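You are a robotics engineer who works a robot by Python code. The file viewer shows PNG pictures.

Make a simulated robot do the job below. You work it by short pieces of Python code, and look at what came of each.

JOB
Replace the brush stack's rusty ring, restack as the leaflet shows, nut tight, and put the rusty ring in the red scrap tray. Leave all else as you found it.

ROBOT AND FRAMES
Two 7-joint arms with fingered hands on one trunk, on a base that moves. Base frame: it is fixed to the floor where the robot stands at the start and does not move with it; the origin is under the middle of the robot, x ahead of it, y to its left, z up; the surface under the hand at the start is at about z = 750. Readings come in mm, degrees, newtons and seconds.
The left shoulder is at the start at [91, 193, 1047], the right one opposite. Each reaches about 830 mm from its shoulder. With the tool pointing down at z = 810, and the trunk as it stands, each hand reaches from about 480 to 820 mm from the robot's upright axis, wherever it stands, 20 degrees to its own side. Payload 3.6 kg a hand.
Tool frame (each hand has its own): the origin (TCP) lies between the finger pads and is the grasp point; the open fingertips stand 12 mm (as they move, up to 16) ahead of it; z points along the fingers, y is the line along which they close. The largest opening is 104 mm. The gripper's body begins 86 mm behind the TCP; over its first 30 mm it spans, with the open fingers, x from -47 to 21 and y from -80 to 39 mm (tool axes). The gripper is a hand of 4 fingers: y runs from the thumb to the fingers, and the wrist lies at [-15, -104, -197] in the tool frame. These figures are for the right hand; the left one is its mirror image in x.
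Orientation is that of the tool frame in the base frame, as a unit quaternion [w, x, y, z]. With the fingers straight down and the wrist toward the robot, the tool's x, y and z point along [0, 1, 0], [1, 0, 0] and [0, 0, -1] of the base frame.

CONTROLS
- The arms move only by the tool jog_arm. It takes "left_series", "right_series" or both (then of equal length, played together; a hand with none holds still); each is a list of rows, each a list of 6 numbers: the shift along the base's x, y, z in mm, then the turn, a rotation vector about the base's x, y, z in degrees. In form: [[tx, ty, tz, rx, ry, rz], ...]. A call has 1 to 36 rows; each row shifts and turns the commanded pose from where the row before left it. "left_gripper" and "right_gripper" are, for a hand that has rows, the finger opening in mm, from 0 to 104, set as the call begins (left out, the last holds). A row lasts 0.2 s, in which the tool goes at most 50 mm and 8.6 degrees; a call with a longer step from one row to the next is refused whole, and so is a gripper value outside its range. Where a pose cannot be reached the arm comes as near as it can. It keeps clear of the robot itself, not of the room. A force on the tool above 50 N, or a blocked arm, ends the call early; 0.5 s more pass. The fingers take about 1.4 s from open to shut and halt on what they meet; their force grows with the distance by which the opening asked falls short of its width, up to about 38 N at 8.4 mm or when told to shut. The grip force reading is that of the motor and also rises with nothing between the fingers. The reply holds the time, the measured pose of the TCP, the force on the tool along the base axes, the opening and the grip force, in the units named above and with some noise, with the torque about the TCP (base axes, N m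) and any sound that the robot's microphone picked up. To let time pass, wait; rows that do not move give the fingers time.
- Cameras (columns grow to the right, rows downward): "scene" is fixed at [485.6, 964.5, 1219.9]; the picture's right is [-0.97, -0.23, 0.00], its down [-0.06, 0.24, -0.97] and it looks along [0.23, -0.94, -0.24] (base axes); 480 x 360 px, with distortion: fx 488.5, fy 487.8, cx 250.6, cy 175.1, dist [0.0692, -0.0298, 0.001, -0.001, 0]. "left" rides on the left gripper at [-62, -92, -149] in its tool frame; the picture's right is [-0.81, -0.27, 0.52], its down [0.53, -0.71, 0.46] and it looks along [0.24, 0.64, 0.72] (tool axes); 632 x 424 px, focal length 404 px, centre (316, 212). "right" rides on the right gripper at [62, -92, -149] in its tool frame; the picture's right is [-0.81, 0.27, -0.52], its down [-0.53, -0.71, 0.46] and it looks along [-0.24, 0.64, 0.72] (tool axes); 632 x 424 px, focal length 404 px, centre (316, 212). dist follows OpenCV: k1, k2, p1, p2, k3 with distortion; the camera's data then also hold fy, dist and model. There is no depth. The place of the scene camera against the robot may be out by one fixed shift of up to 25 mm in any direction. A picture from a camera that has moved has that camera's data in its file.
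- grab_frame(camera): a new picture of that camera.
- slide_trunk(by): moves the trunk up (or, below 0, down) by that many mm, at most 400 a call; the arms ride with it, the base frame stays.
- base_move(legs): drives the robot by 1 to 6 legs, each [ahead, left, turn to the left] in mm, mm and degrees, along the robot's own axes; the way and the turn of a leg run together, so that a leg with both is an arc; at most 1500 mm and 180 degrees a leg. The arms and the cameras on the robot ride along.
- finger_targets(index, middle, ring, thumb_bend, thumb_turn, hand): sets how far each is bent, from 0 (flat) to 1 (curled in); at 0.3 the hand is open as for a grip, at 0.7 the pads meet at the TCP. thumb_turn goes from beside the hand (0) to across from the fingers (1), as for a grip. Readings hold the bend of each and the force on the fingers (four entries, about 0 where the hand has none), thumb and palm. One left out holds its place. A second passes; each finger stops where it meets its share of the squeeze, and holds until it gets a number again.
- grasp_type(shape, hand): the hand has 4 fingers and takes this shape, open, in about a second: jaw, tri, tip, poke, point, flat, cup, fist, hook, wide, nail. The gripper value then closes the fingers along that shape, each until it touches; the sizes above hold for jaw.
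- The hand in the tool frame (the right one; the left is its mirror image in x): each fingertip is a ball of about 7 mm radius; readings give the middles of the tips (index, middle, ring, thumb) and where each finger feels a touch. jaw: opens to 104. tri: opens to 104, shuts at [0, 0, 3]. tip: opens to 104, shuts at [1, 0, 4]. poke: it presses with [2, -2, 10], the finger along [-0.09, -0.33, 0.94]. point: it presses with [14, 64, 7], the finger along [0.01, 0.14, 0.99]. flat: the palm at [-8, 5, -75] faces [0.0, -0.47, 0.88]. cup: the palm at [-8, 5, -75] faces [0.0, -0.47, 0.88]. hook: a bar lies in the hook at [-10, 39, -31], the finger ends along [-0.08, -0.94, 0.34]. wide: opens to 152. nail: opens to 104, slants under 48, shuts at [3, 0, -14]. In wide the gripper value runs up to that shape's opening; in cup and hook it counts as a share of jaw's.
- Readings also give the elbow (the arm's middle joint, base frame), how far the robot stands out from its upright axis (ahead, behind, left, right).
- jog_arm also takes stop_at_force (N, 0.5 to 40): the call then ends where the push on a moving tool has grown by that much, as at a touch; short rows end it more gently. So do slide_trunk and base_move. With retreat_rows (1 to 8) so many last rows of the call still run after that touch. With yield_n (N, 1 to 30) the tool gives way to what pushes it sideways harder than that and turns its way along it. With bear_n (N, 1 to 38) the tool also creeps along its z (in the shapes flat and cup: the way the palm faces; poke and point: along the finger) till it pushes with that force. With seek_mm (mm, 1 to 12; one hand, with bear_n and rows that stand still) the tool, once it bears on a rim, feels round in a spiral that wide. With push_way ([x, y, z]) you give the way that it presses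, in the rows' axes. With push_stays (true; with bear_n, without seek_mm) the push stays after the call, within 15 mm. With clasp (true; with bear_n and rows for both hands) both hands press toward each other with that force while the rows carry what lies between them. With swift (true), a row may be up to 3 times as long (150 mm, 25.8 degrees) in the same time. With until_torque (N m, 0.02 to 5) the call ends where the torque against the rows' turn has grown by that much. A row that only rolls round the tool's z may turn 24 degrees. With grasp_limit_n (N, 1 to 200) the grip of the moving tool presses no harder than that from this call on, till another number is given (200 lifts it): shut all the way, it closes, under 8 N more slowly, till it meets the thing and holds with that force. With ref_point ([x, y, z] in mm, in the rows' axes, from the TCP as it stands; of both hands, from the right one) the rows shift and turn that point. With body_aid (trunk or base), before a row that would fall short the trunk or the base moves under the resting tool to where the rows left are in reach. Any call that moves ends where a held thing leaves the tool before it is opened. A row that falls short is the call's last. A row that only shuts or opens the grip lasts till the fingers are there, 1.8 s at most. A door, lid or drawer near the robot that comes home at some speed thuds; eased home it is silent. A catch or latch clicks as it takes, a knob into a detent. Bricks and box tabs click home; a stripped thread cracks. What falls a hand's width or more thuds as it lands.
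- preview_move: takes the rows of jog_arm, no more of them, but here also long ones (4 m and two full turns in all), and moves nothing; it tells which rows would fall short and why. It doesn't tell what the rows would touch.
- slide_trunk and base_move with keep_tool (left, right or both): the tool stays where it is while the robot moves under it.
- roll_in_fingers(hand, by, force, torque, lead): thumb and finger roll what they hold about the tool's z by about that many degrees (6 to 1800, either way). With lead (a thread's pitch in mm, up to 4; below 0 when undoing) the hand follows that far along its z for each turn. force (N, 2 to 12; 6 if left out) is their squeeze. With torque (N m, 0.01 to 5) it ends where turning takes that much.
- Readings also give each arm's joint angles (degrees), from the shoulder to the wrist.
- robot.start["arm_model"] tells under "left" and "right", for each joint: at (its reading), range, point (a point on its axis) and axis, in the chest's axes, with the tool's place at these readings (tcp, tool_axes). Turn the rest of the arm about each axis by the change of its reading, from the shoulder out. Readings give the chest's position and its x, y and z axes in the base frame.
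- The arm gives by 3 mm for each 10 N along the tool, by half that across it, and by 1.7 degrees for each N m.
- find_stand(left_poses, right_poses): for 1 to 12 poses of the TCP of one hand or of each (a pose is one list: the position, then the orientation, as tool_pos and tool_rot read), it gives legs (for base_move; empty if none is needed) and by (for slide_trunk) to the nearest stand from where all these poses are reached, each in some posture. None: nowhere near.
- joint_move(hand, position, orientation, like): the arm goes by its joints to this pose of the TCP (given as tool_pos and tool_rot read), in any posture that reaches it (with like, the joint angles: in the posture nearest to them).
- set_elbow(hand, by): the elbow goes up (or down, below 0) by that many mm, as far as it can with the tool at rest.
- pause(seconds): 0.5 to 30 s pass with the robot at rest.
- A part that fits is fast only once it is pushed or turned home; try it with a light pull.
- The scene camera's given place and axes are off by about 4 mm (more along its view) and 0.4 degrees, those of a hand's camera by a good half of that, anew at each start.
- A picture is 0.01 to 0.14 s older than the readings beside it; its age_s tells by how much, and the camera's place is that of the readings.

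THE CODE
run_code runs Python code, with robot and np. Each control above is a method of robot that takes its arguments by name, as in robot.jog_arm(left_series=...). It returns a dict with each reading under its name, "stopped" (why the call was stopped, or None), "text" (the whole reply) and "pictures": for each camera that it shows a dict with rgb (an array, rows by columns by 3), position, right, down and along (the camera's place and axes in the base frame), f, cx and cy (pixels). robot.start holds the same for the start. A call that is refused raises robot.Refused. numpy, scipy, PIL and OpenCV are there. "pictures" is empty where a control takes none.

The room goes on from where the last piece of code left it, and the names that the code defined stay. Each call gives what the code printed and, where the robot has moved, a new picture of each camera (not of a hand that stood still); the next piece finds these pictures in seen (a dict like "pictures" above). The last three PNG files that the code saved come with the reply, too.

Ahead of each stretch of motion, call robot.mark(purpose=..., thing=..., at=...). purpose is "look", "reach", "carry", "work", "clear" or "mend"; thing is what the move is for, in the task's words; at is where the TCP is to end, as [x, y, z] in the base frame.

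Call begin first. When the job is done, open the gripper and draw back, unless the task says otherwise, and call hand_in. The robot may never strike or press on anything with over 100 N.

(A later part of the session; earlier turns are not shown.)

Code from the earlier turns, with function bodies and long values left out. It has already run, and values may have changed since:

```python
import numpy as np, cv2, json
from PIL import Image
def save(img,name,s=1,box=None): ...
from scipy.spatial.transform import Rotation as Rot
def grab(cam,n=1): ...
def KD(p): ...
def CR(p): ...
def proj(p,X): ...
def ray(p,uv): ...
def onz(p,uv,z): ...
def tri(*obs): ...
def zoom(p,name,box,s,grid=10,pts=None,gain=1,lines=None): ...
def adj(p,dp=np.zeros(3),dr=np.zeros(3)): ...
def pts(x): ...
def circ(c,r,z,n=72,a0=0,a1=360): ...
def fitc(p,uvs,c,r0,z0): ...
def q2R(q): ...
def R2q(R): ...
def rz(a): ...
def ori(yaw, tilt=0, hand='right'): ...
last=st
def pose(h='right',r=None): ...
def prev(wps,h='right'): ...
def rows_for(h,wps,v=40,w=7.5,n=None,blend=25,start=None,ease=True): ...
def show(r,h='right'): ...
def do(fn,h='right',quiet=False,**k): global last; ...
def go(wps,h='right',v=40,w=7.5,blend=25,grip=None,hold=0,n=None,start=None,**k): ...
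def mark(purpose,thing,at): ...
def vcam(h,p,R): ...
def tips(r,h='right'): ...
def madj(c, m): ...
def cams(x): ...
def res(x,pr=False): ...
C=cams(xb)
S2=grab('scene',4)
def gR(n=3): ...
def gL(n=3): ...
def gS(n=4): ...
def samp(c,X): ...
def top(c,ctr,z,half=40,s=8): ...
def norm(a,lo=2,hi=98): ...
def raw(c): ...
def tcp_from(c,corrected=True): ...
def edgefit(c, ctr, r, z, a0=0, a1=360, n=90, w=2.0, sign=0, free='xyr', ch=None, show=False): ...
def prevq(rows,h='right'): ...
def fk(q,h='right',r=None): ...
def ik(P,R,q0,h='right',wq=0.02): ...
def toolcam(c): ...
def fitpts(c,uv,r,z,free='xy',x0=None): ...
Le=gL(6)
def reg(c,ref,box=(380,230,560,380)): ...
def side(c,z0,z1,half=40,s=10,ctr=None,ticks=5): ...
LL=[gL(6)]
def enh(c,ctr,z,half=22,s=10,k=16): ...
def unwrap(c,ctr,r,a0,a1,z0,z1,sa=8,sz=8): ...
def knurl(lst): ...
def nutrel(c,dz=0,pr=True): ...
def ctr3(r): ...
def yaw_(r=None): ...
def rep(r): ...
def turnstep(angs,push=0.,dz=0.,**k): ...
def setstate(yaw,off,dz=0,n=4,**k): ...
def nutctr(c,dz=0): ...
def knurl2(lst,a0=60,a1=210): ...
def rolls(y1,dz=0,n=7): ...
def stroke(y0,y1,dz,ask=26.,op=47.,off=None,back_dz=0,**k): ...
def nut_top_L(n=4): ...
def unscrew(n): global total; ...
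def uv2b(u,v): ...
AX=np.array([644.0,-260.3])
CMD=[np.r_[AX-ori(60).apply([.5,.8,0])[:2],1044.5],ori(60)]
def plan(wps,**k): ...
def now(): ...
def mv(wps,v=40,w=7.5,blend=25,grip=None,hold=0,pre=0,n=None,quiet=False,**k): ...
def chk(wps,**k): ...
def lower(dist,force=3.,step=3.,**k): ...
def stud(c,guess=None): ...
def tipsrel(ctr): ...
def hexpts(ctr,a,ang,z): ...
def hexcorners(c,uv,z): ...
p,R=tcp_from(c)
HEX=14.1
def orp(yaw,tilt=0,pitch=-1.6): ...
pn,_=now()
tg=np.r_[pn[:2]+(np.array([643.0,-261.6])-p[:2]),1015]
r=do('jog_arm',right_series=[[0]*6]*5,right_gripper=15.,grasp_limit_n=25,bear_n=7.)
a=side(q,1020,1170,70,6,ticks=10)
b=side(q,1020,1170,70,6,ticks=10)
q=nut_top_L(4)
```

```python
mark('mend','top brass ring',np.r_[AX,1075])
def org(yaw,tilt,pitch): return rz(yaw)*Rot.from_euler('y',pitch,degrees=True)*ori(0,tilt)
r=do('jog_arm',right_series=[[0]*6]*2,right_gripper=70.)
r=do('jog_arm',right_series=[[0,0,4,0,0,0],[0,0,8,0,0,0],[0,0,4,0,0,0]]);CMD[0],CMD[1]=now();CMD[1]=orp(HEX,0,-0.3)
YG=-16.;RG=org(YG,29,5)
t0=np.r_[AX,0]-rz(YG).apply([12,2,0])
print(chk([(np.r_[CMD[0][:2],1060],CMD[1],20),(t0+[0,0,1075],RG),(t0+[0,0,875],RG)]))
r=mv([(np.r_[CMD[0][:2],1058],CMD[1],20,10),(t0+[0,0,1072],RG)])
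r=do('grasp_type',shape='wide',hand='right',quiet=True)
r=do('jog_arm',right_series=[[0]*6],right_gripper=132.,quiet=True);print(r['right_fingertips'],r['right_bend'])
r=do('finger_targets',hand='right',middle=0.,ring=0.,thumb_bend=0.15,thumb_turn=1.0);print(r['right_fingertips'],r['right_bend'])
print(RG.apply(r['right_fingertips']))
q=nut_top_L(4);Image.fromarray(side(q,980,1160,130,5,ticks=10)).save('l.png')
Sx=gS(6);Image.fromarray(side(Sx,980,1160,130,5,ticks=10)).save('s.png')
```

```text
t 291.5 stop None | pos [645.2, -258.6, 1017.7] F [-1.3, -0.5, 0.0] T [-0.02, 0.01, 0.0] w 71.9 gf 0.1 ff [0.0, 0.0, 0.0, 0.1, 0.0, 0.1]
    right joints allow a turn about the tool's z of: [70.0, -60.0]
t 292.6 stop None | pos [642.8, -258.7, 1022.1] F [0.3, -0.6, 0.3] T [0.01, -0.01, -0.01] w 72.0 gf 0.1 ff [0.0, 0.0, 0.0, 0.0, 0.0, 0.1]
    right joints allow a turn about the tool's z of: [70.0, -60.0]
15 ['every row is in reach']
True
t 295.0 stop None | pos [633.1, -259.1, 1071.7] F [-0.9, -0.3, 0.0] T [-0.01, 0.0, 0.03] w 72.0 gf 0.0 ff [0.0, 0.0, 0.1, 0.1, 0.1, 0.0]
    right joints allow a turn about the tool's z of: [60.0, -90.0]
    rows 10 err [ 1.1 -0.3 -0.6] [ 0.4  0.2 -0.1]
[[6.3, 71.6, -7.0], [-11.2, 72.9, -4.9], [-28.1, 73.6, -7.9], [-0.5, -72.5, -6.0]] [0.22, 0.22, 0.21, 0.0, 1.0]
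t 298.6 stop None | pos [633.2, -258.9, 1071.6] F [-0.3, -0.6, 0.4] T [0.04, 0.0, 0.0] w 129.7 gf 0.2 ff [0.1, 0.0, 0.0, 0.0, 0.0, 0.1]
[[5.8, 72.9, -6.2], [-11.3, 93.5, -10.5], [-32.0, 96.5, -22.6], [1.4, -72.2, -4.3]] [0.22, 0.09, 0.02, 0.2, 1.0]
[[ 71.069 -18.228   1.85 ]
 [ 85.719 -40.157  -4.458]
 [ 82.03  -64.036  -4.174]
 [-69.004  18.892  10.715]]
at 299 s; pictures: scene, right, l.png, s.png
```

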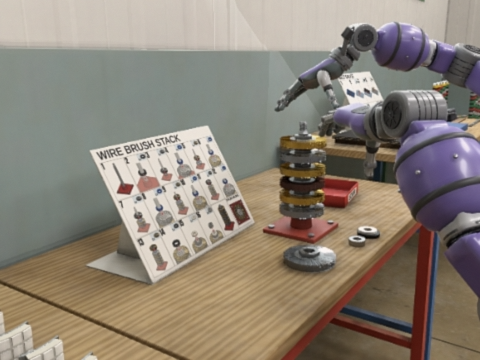

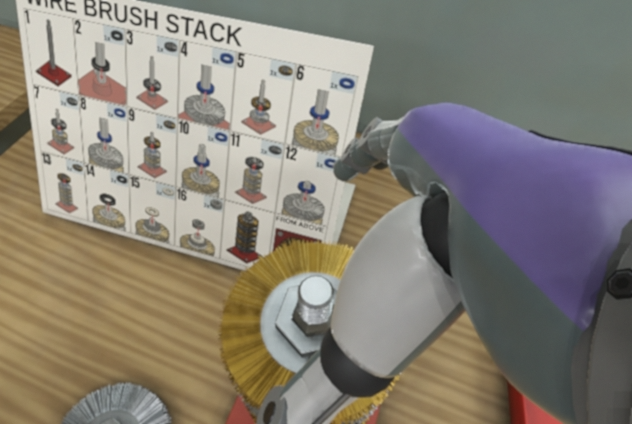

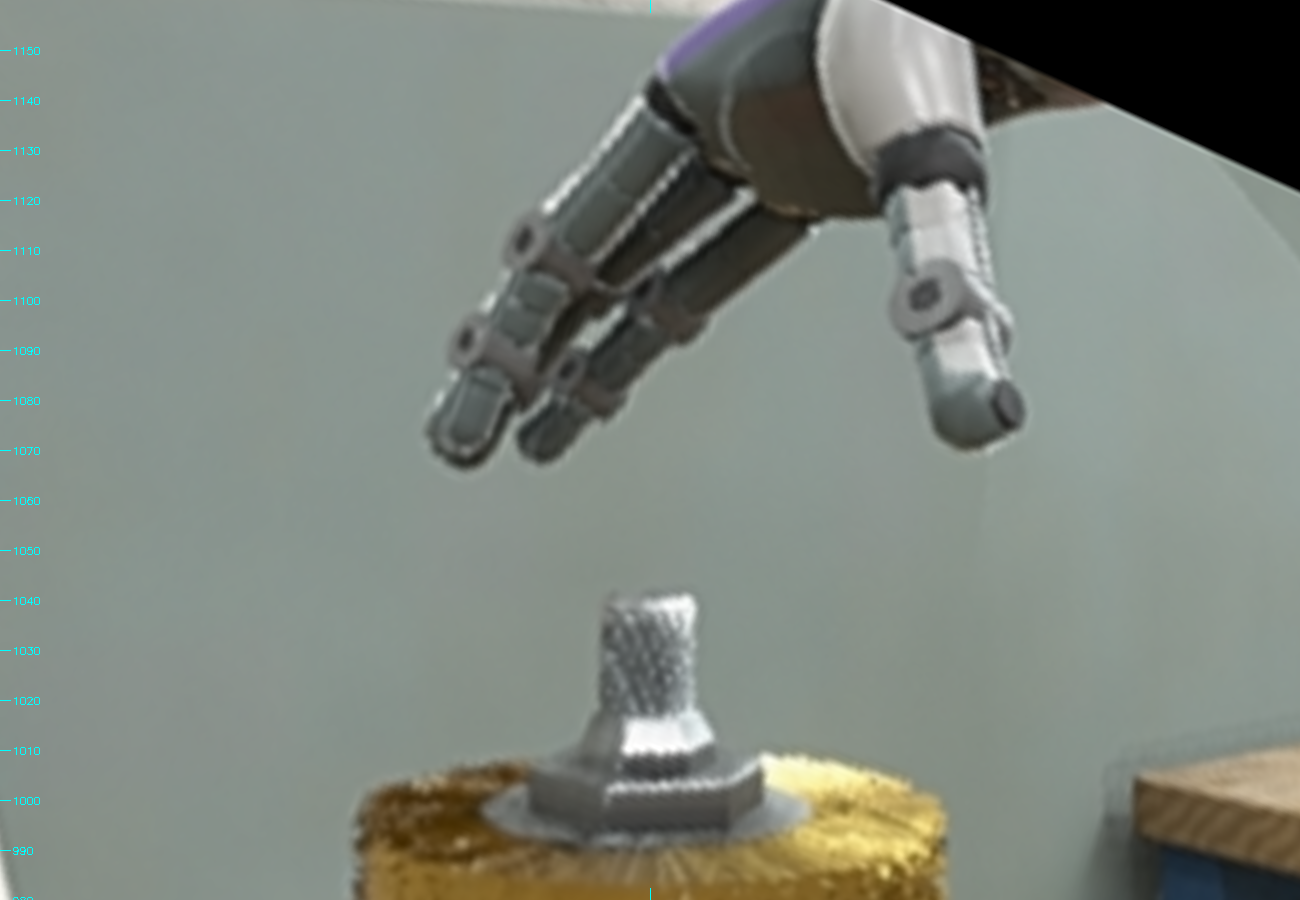

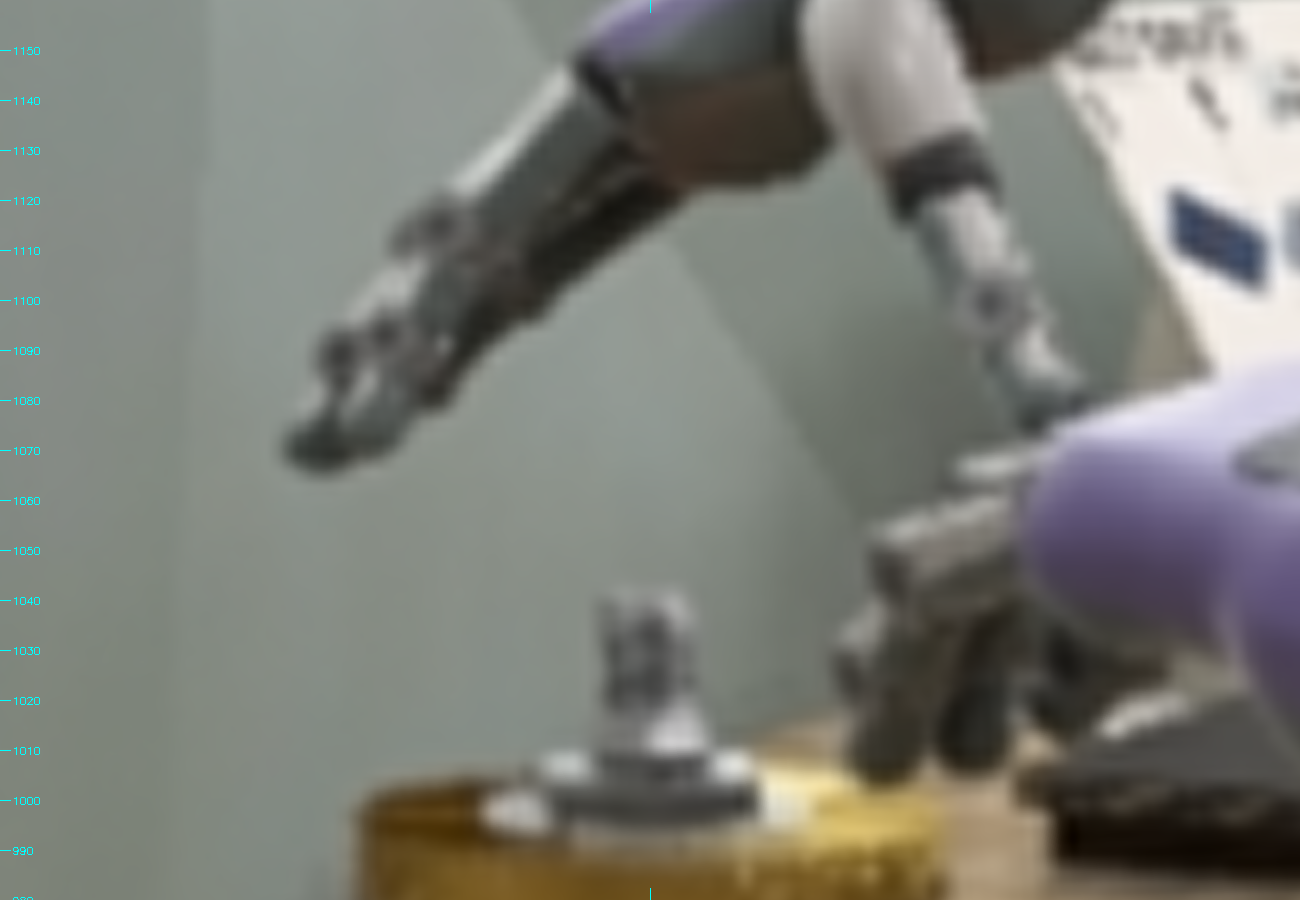

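```python
def discfit(c,z,ctr=None,a0=None,a1=None,w=3.,steel=False,free='xy'):
    p,R=tcp_from(c);ctr=AX if ctr is None else ctr
    return edgefit(c,ctr,32.8,z,a0=a0,a1=a1,w=w,free=free,ch=[1,0,-1.],sign=1)
c=gR(6);p,R=tcp_from(c);e1,uv1=stud(c);e2,uv2=discfit(c,998.7,a0=-10,a1=150);print(p,e1,e2)
pn,_=now();CMD[0]=pn;axn=pn[:2]+(e2[:2]+e1[:2])/2-p[:2];print(axn)
def gpose(ctr,zi,ri,yaw,R_,h0=0.):
    ti=R_.apply(last['right_fingertips'][0]);u=rz(yaw).apply([1,0,0]);hh=rz(yaw).apply([0,1,0])
    return np.r_[ctr,zi]+u*ri+hh*h0-ti
A=gpose(axn,992.5,68,YG,RG,0.4);B=gpose(axn,992.5,61.5,YG,RG,0.4);print(A,B)
mark('reach','top brass ring',B)
r=mv([(A+[0,0,40],RG,25),(A,RG,18,2),(B,RG,5)],grasp_limit_n=22);print(r['right_fingertips'],r.get('right_touch'));tipsrel(axn)
mark('work','top brass ring',B)
r=do('finger_targets',hand='right',thumb_bend=0.6);print(r['right_fingertips'],r.get('right_touch'),r['right_bend']);tipsrel(axn)
q=nut_top_L(4);Image.fromarray(side(q,955,1085,100,6.5)).save('l.png')
```

```text
[ 632.909 -259.193 1070.906] [ 645.067 -260.388 1040.       8.25     0.114] [ 644.525 -259.879  998.7     32.8      0.151]
[ 644.942 -259.987]
[ 639.349 -260.117  990.65 ] [ 633.101 -258.326  990.65 ]
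t 300.7 stop None | pos [632.9, -259.1, 991.8] F [2.9, -0.3, 1.0] T [0.0, -0.04, -0.02] w 132.6 gf 1.5 ff [2.9, 0.0, 0.0, 0.0, 0.1, 0.1]
    right joints allow a turn about the tool's z of: [70.0, -100.0]
    rows 8 err [-0.  -0.5  1. ] [ 0.3  0.3 -0. ]
[[5.9, 75.6, -7.1], [-11.3, 106.1, -19.6], [-31.7, 97.8, -23.6], [1.4, -71.2, -3.5]] [[5.3, 69.5, -11.5], None, None, None]
tips r,z [[64.4, 993.6], [97.4, 993.2], [95.5, 987.5], [82.3, 1002.0]]
t 302.0 stop None | pos [631.4, -257.9, 992.8] F [-3.3, -0.7, 2.8] T [0.06, 0.03, 0.08] w 107.2 gf 3.1 ff [1.2, 0.0, 0.0, 0.0, 5.0, 0.1]
[[5.5, 74.1, -7.6], [-11.3, 106.1, -19.6], [-31.7, 97.8, -23.6], [2.2, -46.8, 5.2]] [[6.0, 71.3, -10.5], None, None, [3.2, -44.6, 1.1]] [0.21, 0.0, 0.01, 0.32, 1.0]
tips r,z [[61.1, 995.4], [95.6, 994.7], [93.7, 989.0], [60.5, 994.0]]
at 302 s; pictures: scene, right, l.png
```

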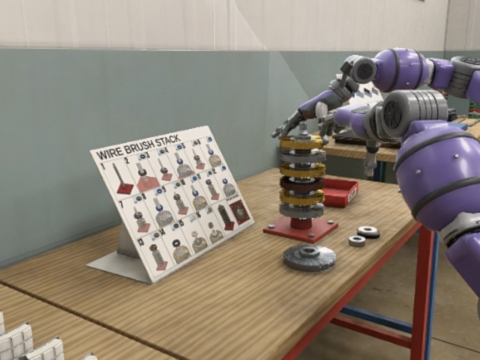

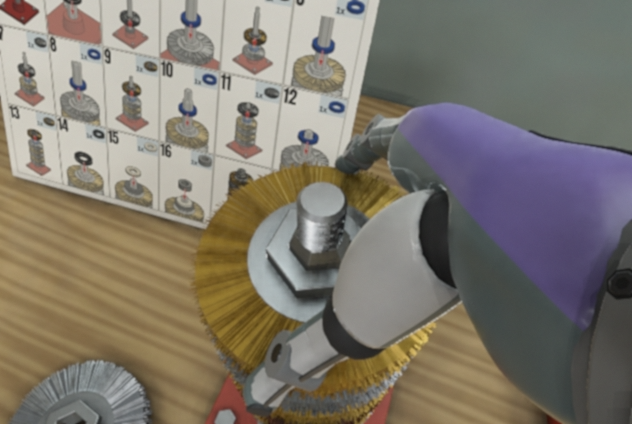

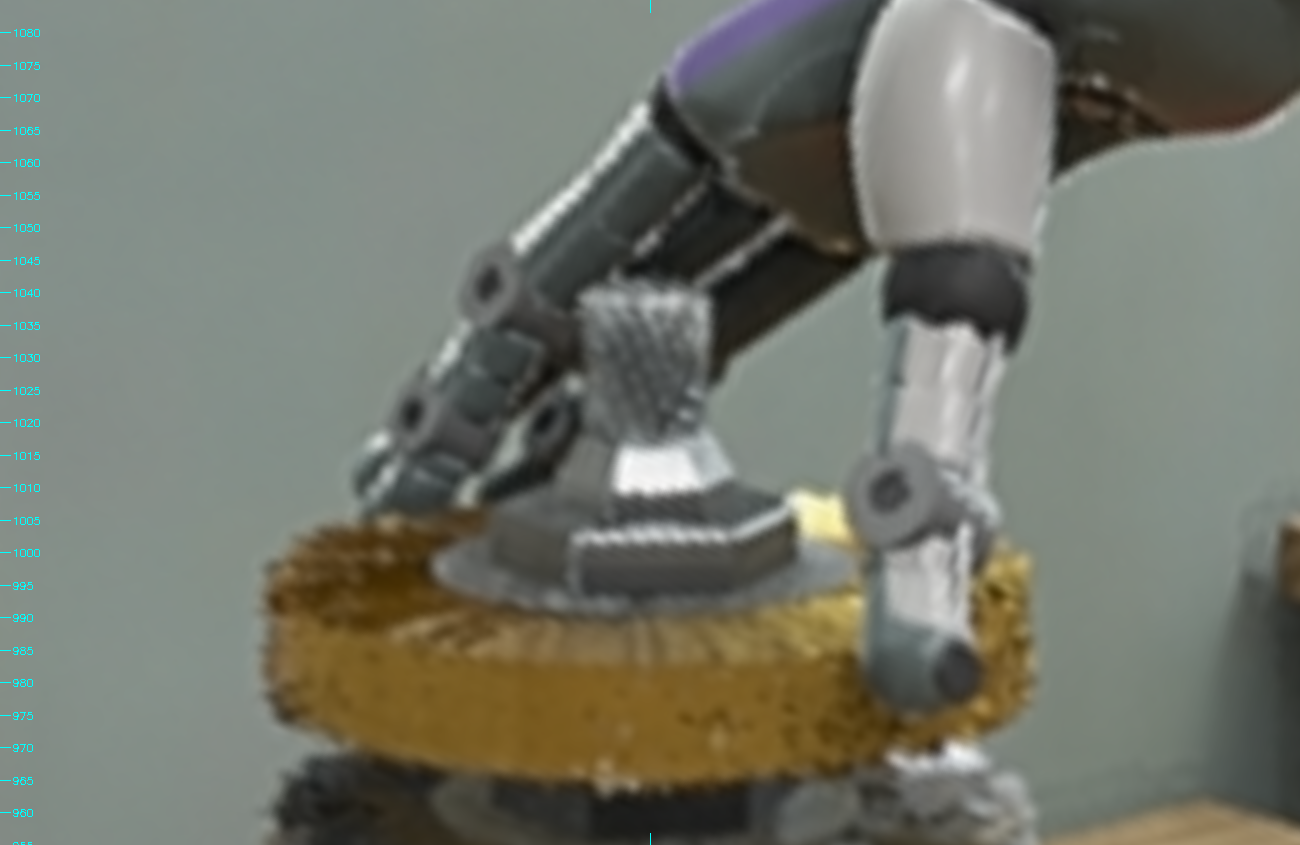

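```python
r=do('pause',seconds=1.0);print(r['right_fingertips'],r.get('right_touch'),r['right_bend']);tipsrel(axn)
Sx=gS(6);Image.fromarray(side(Sx,955,1085,100,6.5)).save('s.png')
c=gR(6);zoom(c,'r.png',(180,110,440,424),3.5,grid=0)
```

```text
t 303.0 stop None | pos [631.3, -257.5, 994.0] F [-2.9, 3.4, 3.9] T [0.01, 0.14, -0.04] w 107.2 gf 4.4 ff [1.9, 0.1, 0.0, 0.0, 7.0, 0.0]
[[7.2, 74.4, -7.2], [-11.3, 106.1, -19.6], [-31.7, 97.8, -23.6], [-6.1, -45.7, 4.1]] [[7.3, 72.3, -9.0], None, None, [-4.8, -42.3, -2.3]] [0.2, 0.0, 0.01, 0.22, 1.0]
tips r,z [[61.6, 996.5], [95.4, 995.2], [93.3, 989.5], [59.7, 991.6]]
at 303 s; pictures: scene, s.png, r.png
```

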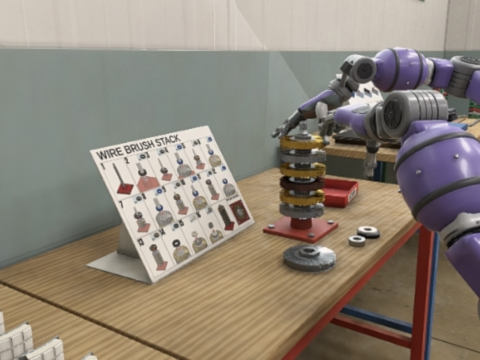

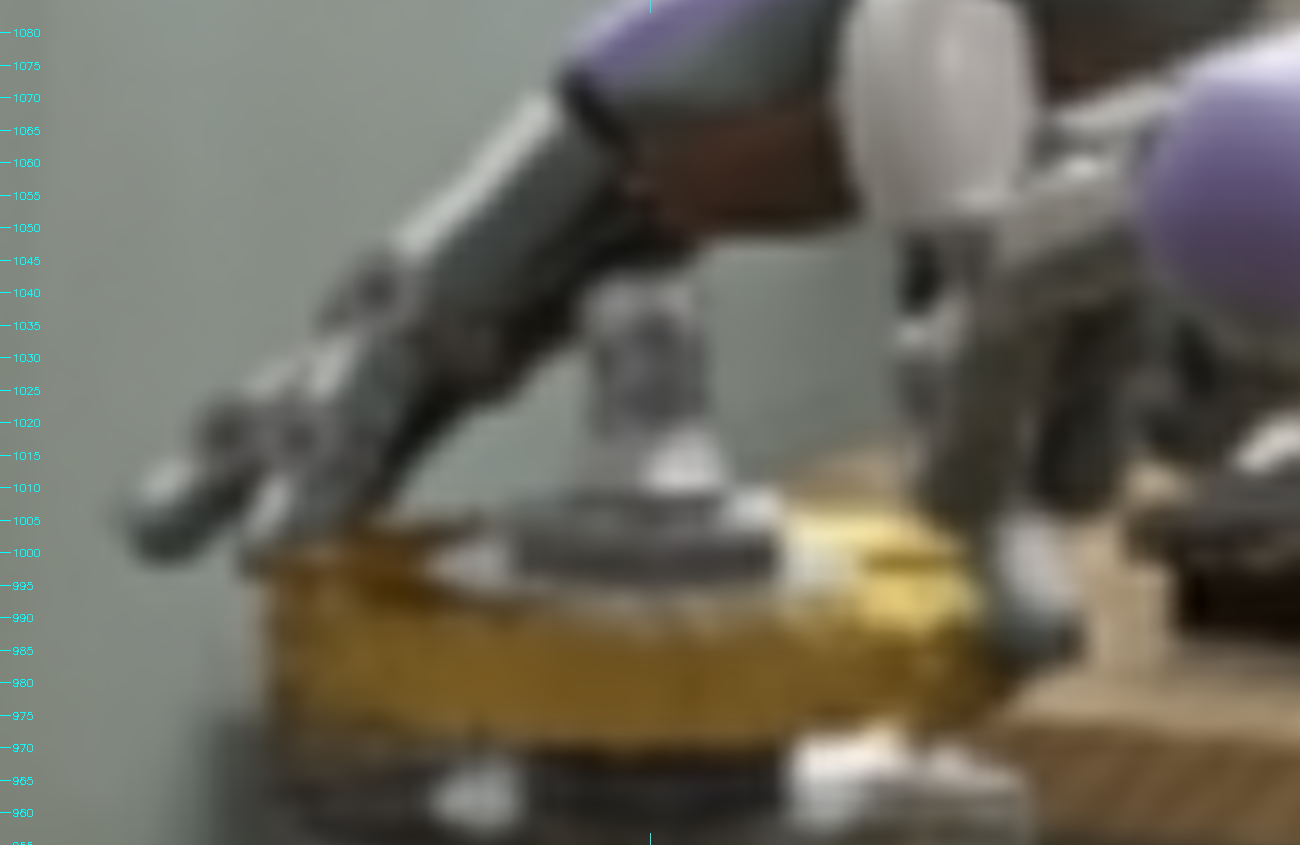

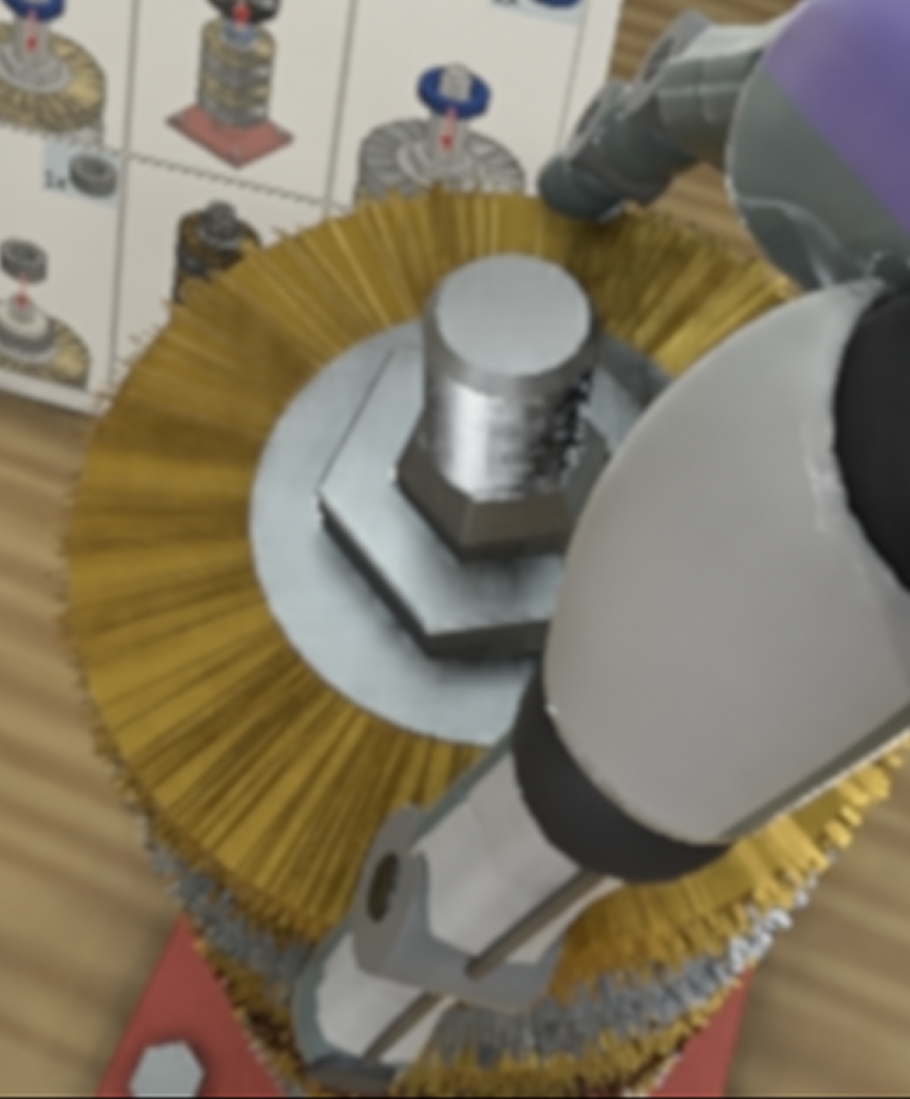

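```python
mark('mend','top brass ring',np.r_[AX,1070])
r=do('finger_targets',hand='right',thumb_bend=0.1,quiet=True);print(r['right_fingertips'])
RT=org(YG,28,-1.5)
r=mv([(CMD[0]+rz(YG).apply([7,0,0]),RG,5,3),(CMD[0]+rz(YG).apply([8,0,30]),RG,20,10),(np.r_[AX,1068],RT,25)])
r=do('grasp_type',shape='tri',hand='right',quiet=True);print(r['right_fingertips'],r['right_bend'])
r=do('finger_targets',hand='right',index=0.23,middle=0.23,thumb_bend=0.2,quiet=True);print(r['right_fingertips'],r['right_bend'])
print(rz(YG).inv().apply(RT.apply(r['right_fingertips'])))
Sx=gS(6);Image.fromarray(side(Sx,980,1160,130,5,ticks=10)).save('s.png')
```

```text
[[7.2, 74.9, -8.0], [-11.3, 106.1, -19.6], [-31.7, 97.8, -23.6], [6.2, -59.8, 2.1]]
t 305.8 stop None | pos [641.7, -261.5, 1068.2] F [0.5, -0.2, 0.5] T [0.03, 0.0, -0.02] w 133.8 gf 0.1 ff [0.1, 0.0, 0.0, 0.0, 0.0, 0.0]
    right joints allow a turn about the tool's z of: [70.0, -90.0]
    rows 7 err [-1.9 -0.4  1. ] [-0.1  0.4 -0. ]
[[8.9, 59.1, 2.6], [-9.1, 61.6, 4.3], [-24.9, -7.1, -48.1], [0.1, -60.1, 2.2]] [0.31, 0.28, 0.91, 0.33, 0.97]
[[6.8, 66.4, -1.1], [-11.9, 70.9, 2.2], [-24.6, -7.5, -54.4], [-0.6, -68.9, -1.3]] [0.24, 0.23, 0.95, 0.26, 0.97]
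[[ 66.268   5.488   5.9  ]
 [ 71.073  -9.474  -5.671]
 [ -8.452 -47.26   36.275]
 [-68.899  -1.14   -0.938]]
at 308 s; pictures: scene, right, s.png
```

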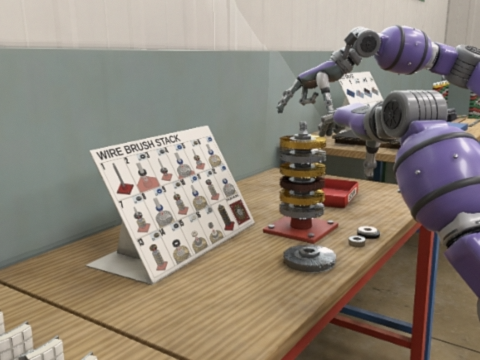

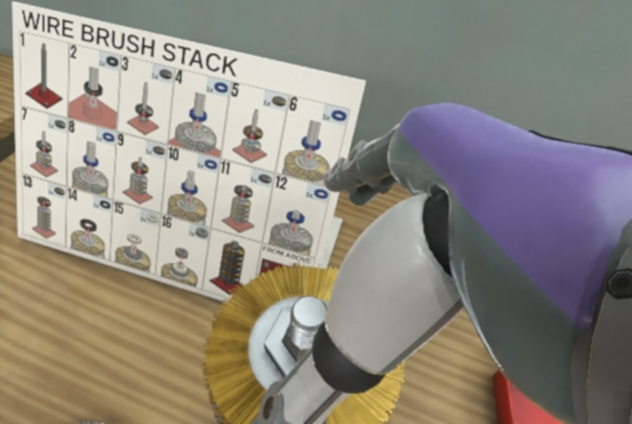

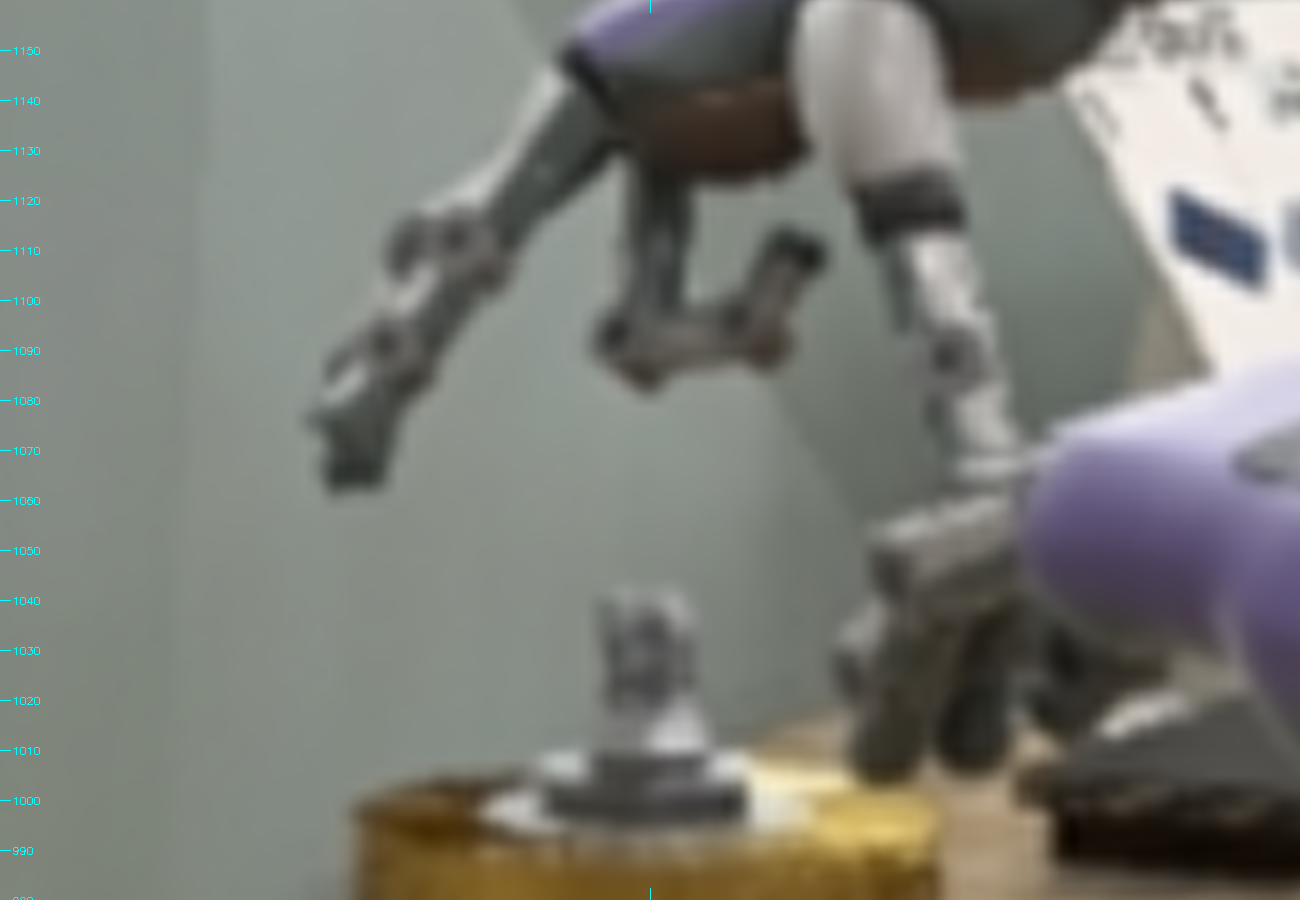

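```python
import inspect
cR=gR(2);cL=gL(2);cS=gS(2)
for n_,c in (('r',cR),('l',cL),('s',cS)):
    Image.fromarray(np.clip(c['rgb'],0,255).astype(np.uint8)).resize((c['rgb'].shape[1]*2,c['rgb'].shape[0]*2),Image.LANCZOS).save(f'v_{n_}.png')
```

```text
at 308 s; pictures: v_r.png, v_l.png, v_s.png
```

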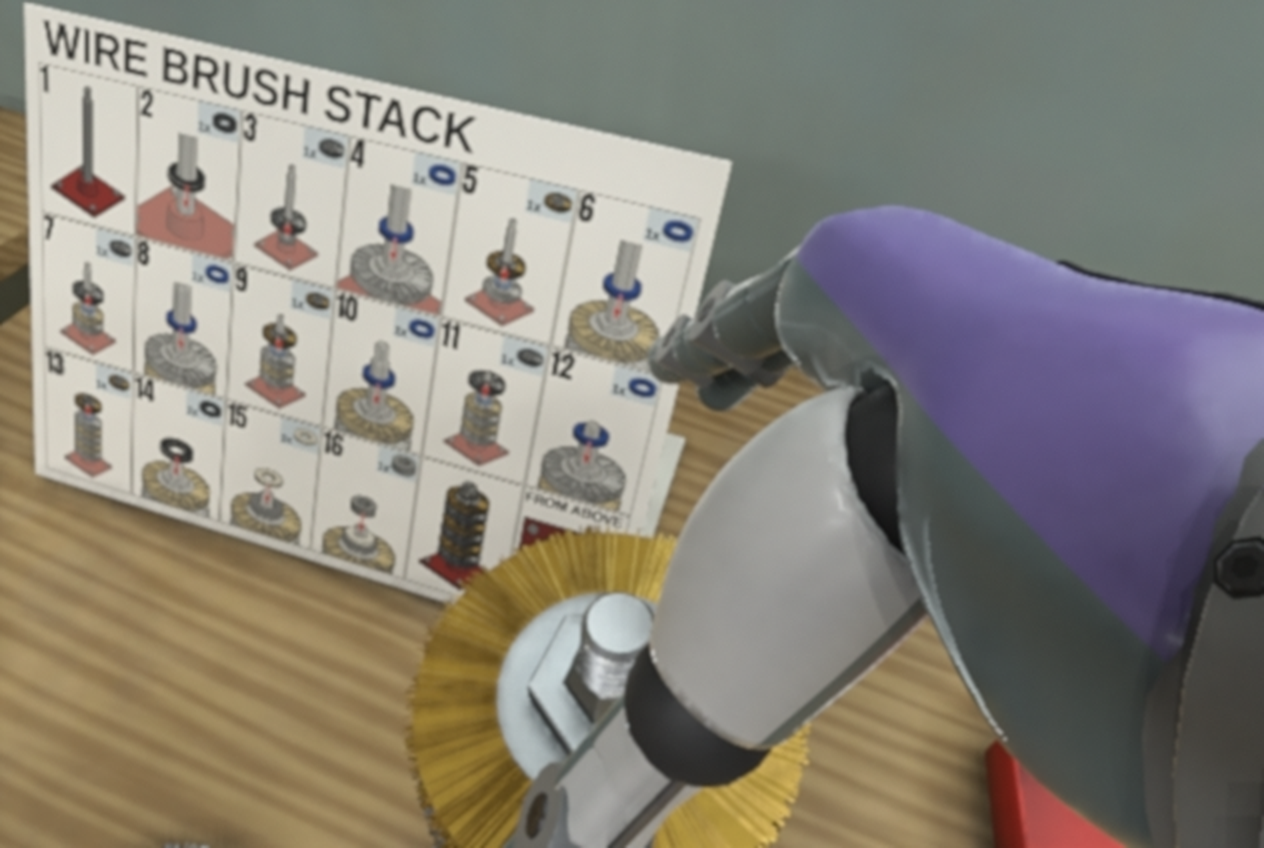

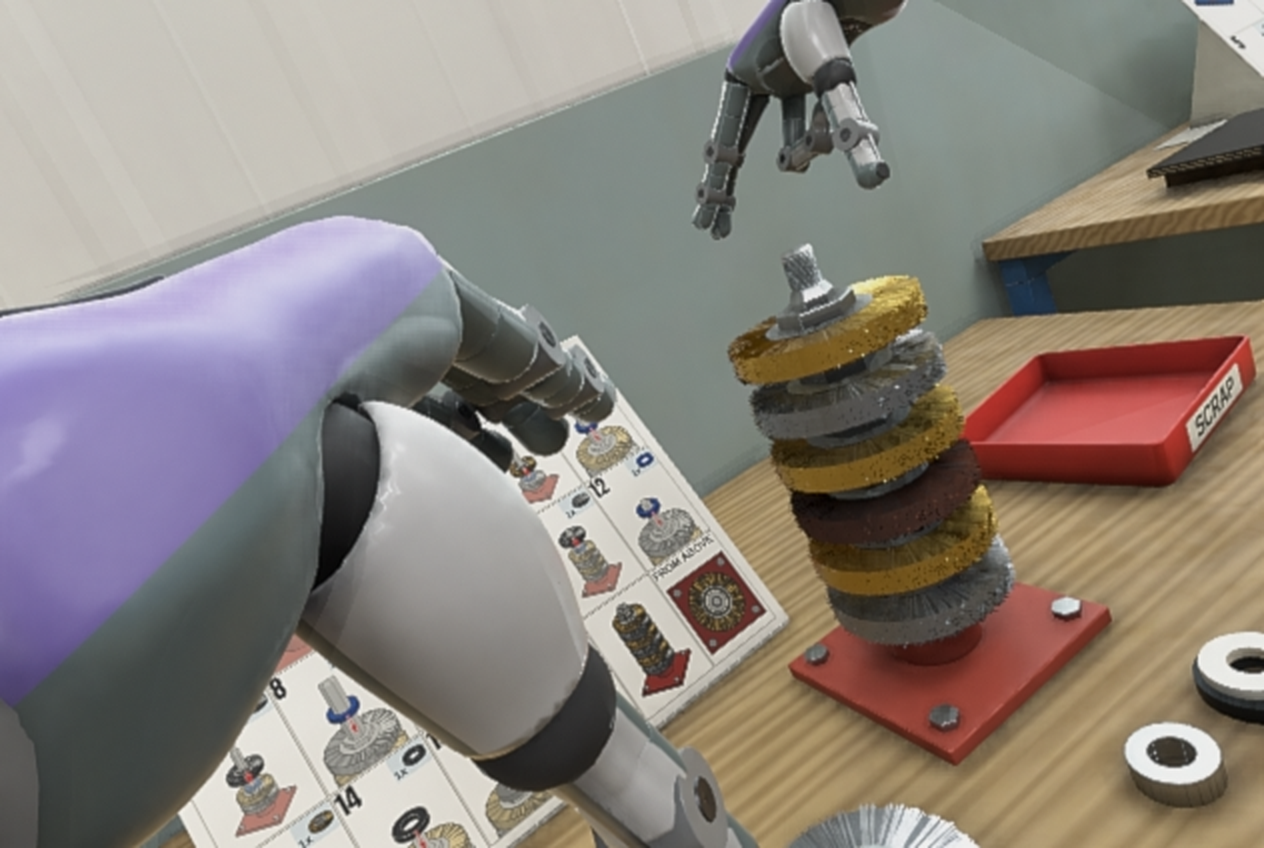

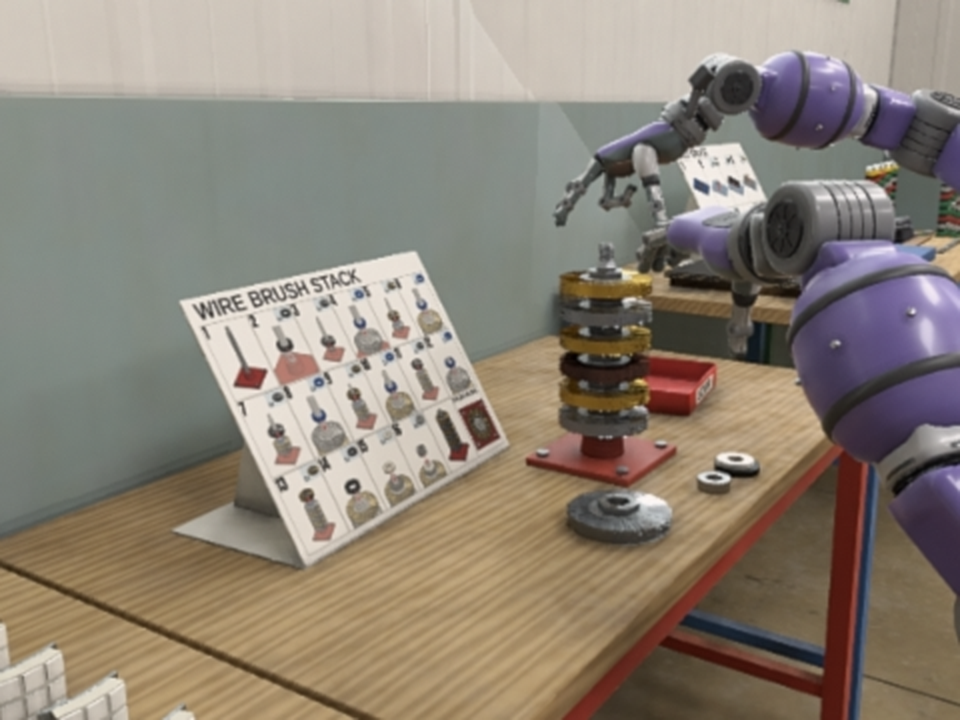

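```python
cL=nut_top_L(4);cR=gR(4);cS=gS(6)
p,R=now();T=p+R.apply(np.array(last['right_fingertips']))
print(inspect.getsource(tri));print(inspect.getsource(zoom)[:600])
zoom(cL,'a.png',(335,0,460,130),8,pts=proj(cL,T))
zoom(cS,'b.png',(265,60,350,135),10,pts=proj(cS,T))
zoom(cR,'c.png',(230,120,470,424),3,pts=proj(cR,T))
print(proj(cL,T),proj(cS,T),proj(cR,T))
```

```text
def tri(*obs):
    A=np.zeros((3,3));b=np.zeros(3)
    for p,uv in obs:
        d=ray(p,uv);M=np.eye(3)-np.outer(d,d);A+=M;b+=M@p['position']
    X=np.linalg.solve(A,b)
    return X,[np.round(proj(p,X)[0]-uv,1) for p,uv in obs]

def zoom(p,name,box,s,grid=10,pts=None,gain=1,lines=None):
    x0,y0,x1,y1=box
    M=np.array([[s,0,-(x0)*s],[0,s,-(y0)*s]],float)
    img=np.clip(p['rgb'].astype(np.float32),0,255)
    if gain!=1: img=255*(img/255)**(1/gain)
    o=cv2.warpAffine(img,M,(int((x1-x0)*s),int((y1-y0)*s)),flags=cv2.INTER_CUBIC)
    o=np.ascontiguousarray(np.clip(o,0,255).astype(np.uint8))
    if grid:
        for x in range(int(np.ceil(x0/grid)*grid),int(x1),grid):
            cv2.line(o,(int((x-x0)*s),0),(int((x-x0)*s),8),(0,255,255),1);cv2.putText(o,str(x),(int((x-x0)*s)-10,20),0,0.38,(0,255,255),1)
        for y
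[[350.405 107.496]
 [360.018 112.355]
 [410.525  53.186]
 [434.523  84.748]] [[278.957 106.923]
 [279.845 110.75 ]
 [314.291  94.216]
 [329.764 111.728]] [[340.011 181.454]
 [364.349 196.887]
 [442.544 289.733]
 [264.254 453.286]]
at 308 s; pictures: a.png, b.png, c.png
```

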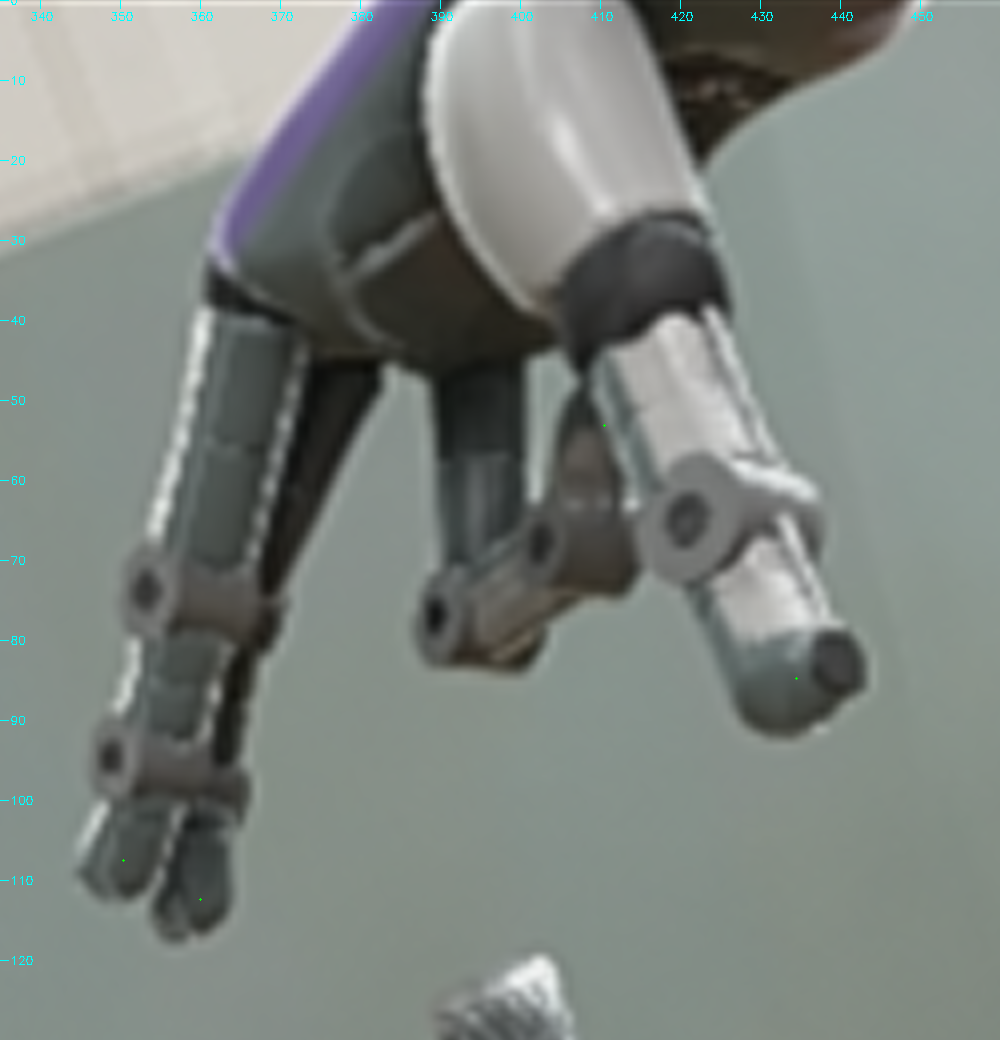

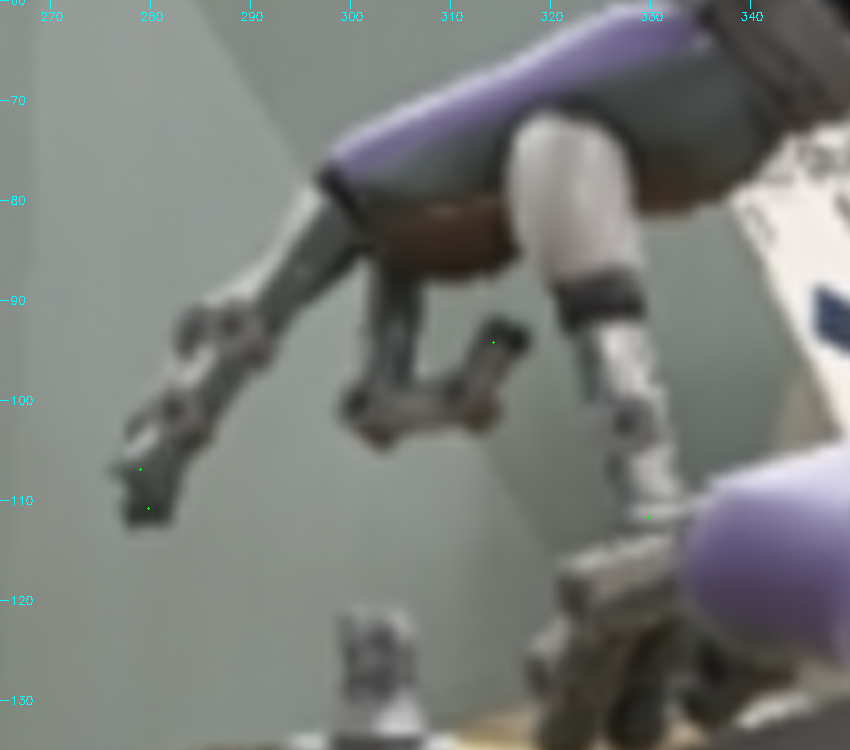

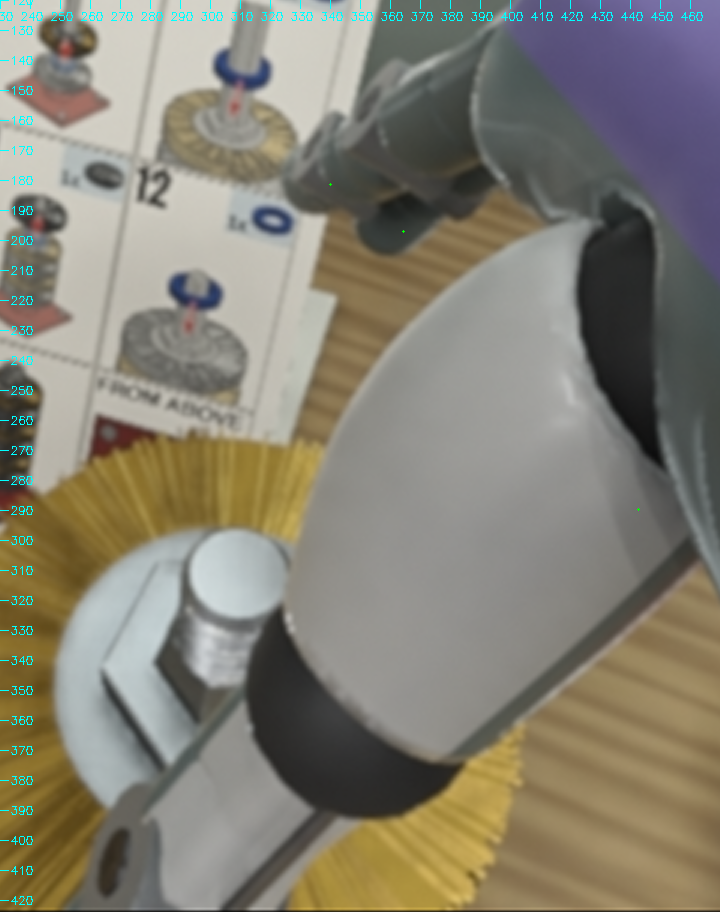

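```python
RT=org(-16,28,-4)
U=rz(-16).apply([1,0,0]);H=rz(-16).apply([0,1,0])
def uhz(v): v=np.atleast_2d(v);return np.c_[v@U,v@H,v[:,2]]
print(uhz(RT.apply([[6,61,2.5],[-11,61,4],[0,-62,2]])).round(1))
print(uhz(RT.apply(np.array(last['right_fingertips'])[[0,1,3]])).round(1))
p,R=now();print(p,CMD[0],stud(gR(3))[0])
```

```text
[[ 60.8   6.5   4.9]
 [ 61.5  -7.8  -4.4]
 [-61.7   0.9  -6.1]]
[[ 65.9   5.5   8.8]
 [ 71.3  -9.5  -2.6]
 [-68.8  -1.1  -3.9]]
[ 642.211 -260.842 1068.551] [ 644.  -260.3 1068. ] [ 645.541 -259.594 1040.       8.25     0.098]
at 308 s; pictures: none, as the robot has not moved
```

```python
c=gR(3);p2,_=tcp_from(c);s_=stud(c)[0];off=s_[:2]-p2[:2];print(off,p2)
tgt=np.r_[CMD[0][:2]+0.7*off-0.7*U[:2],990.]
print(tgt)
mark('reach','top brass ring',tgt)
r=mv([(tgt+[0,0,22],RT)],v=20)
c=gR(2);p2,_=tcp_from(c);print(p2,discfit(c,998.7,a0=40,a1=170)[0]);tipsrel(AX)
cL=nut_top_L(3);zoom(cL,'a.png',(330,40,500,230),5)
```

```text
[2.908 0.504] [ 642.622 -260.084 1069.301]
[ 645.363 -259.754  990.   ]
t 309.0 stop None | pos [644.4, -259.5, 1013.1] F [0.3, 0.4, -0.9] T [0.01, 0.03, 0.01] w 118.7 gf 0.0 ff [0.0, 0.0, 0.0, 0.1, 0.0, 0.0]
    right joints allow a turn about the tool's z of: [80.0, -100.0]
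    rows 5 err [-0.7  0.6  1.2] [0.2 0.5 0.1]
[ 645.02  -258.777 1013.335] [ 645.221 -258.302  998.7     32.8      0.089]
tips r,z [[66.6, 1020.4], [72.1, 1009.9], [46.9, 1049.1], [68.5, 1010.0]]
at 309 s; pictures: scene, right, a.png
```

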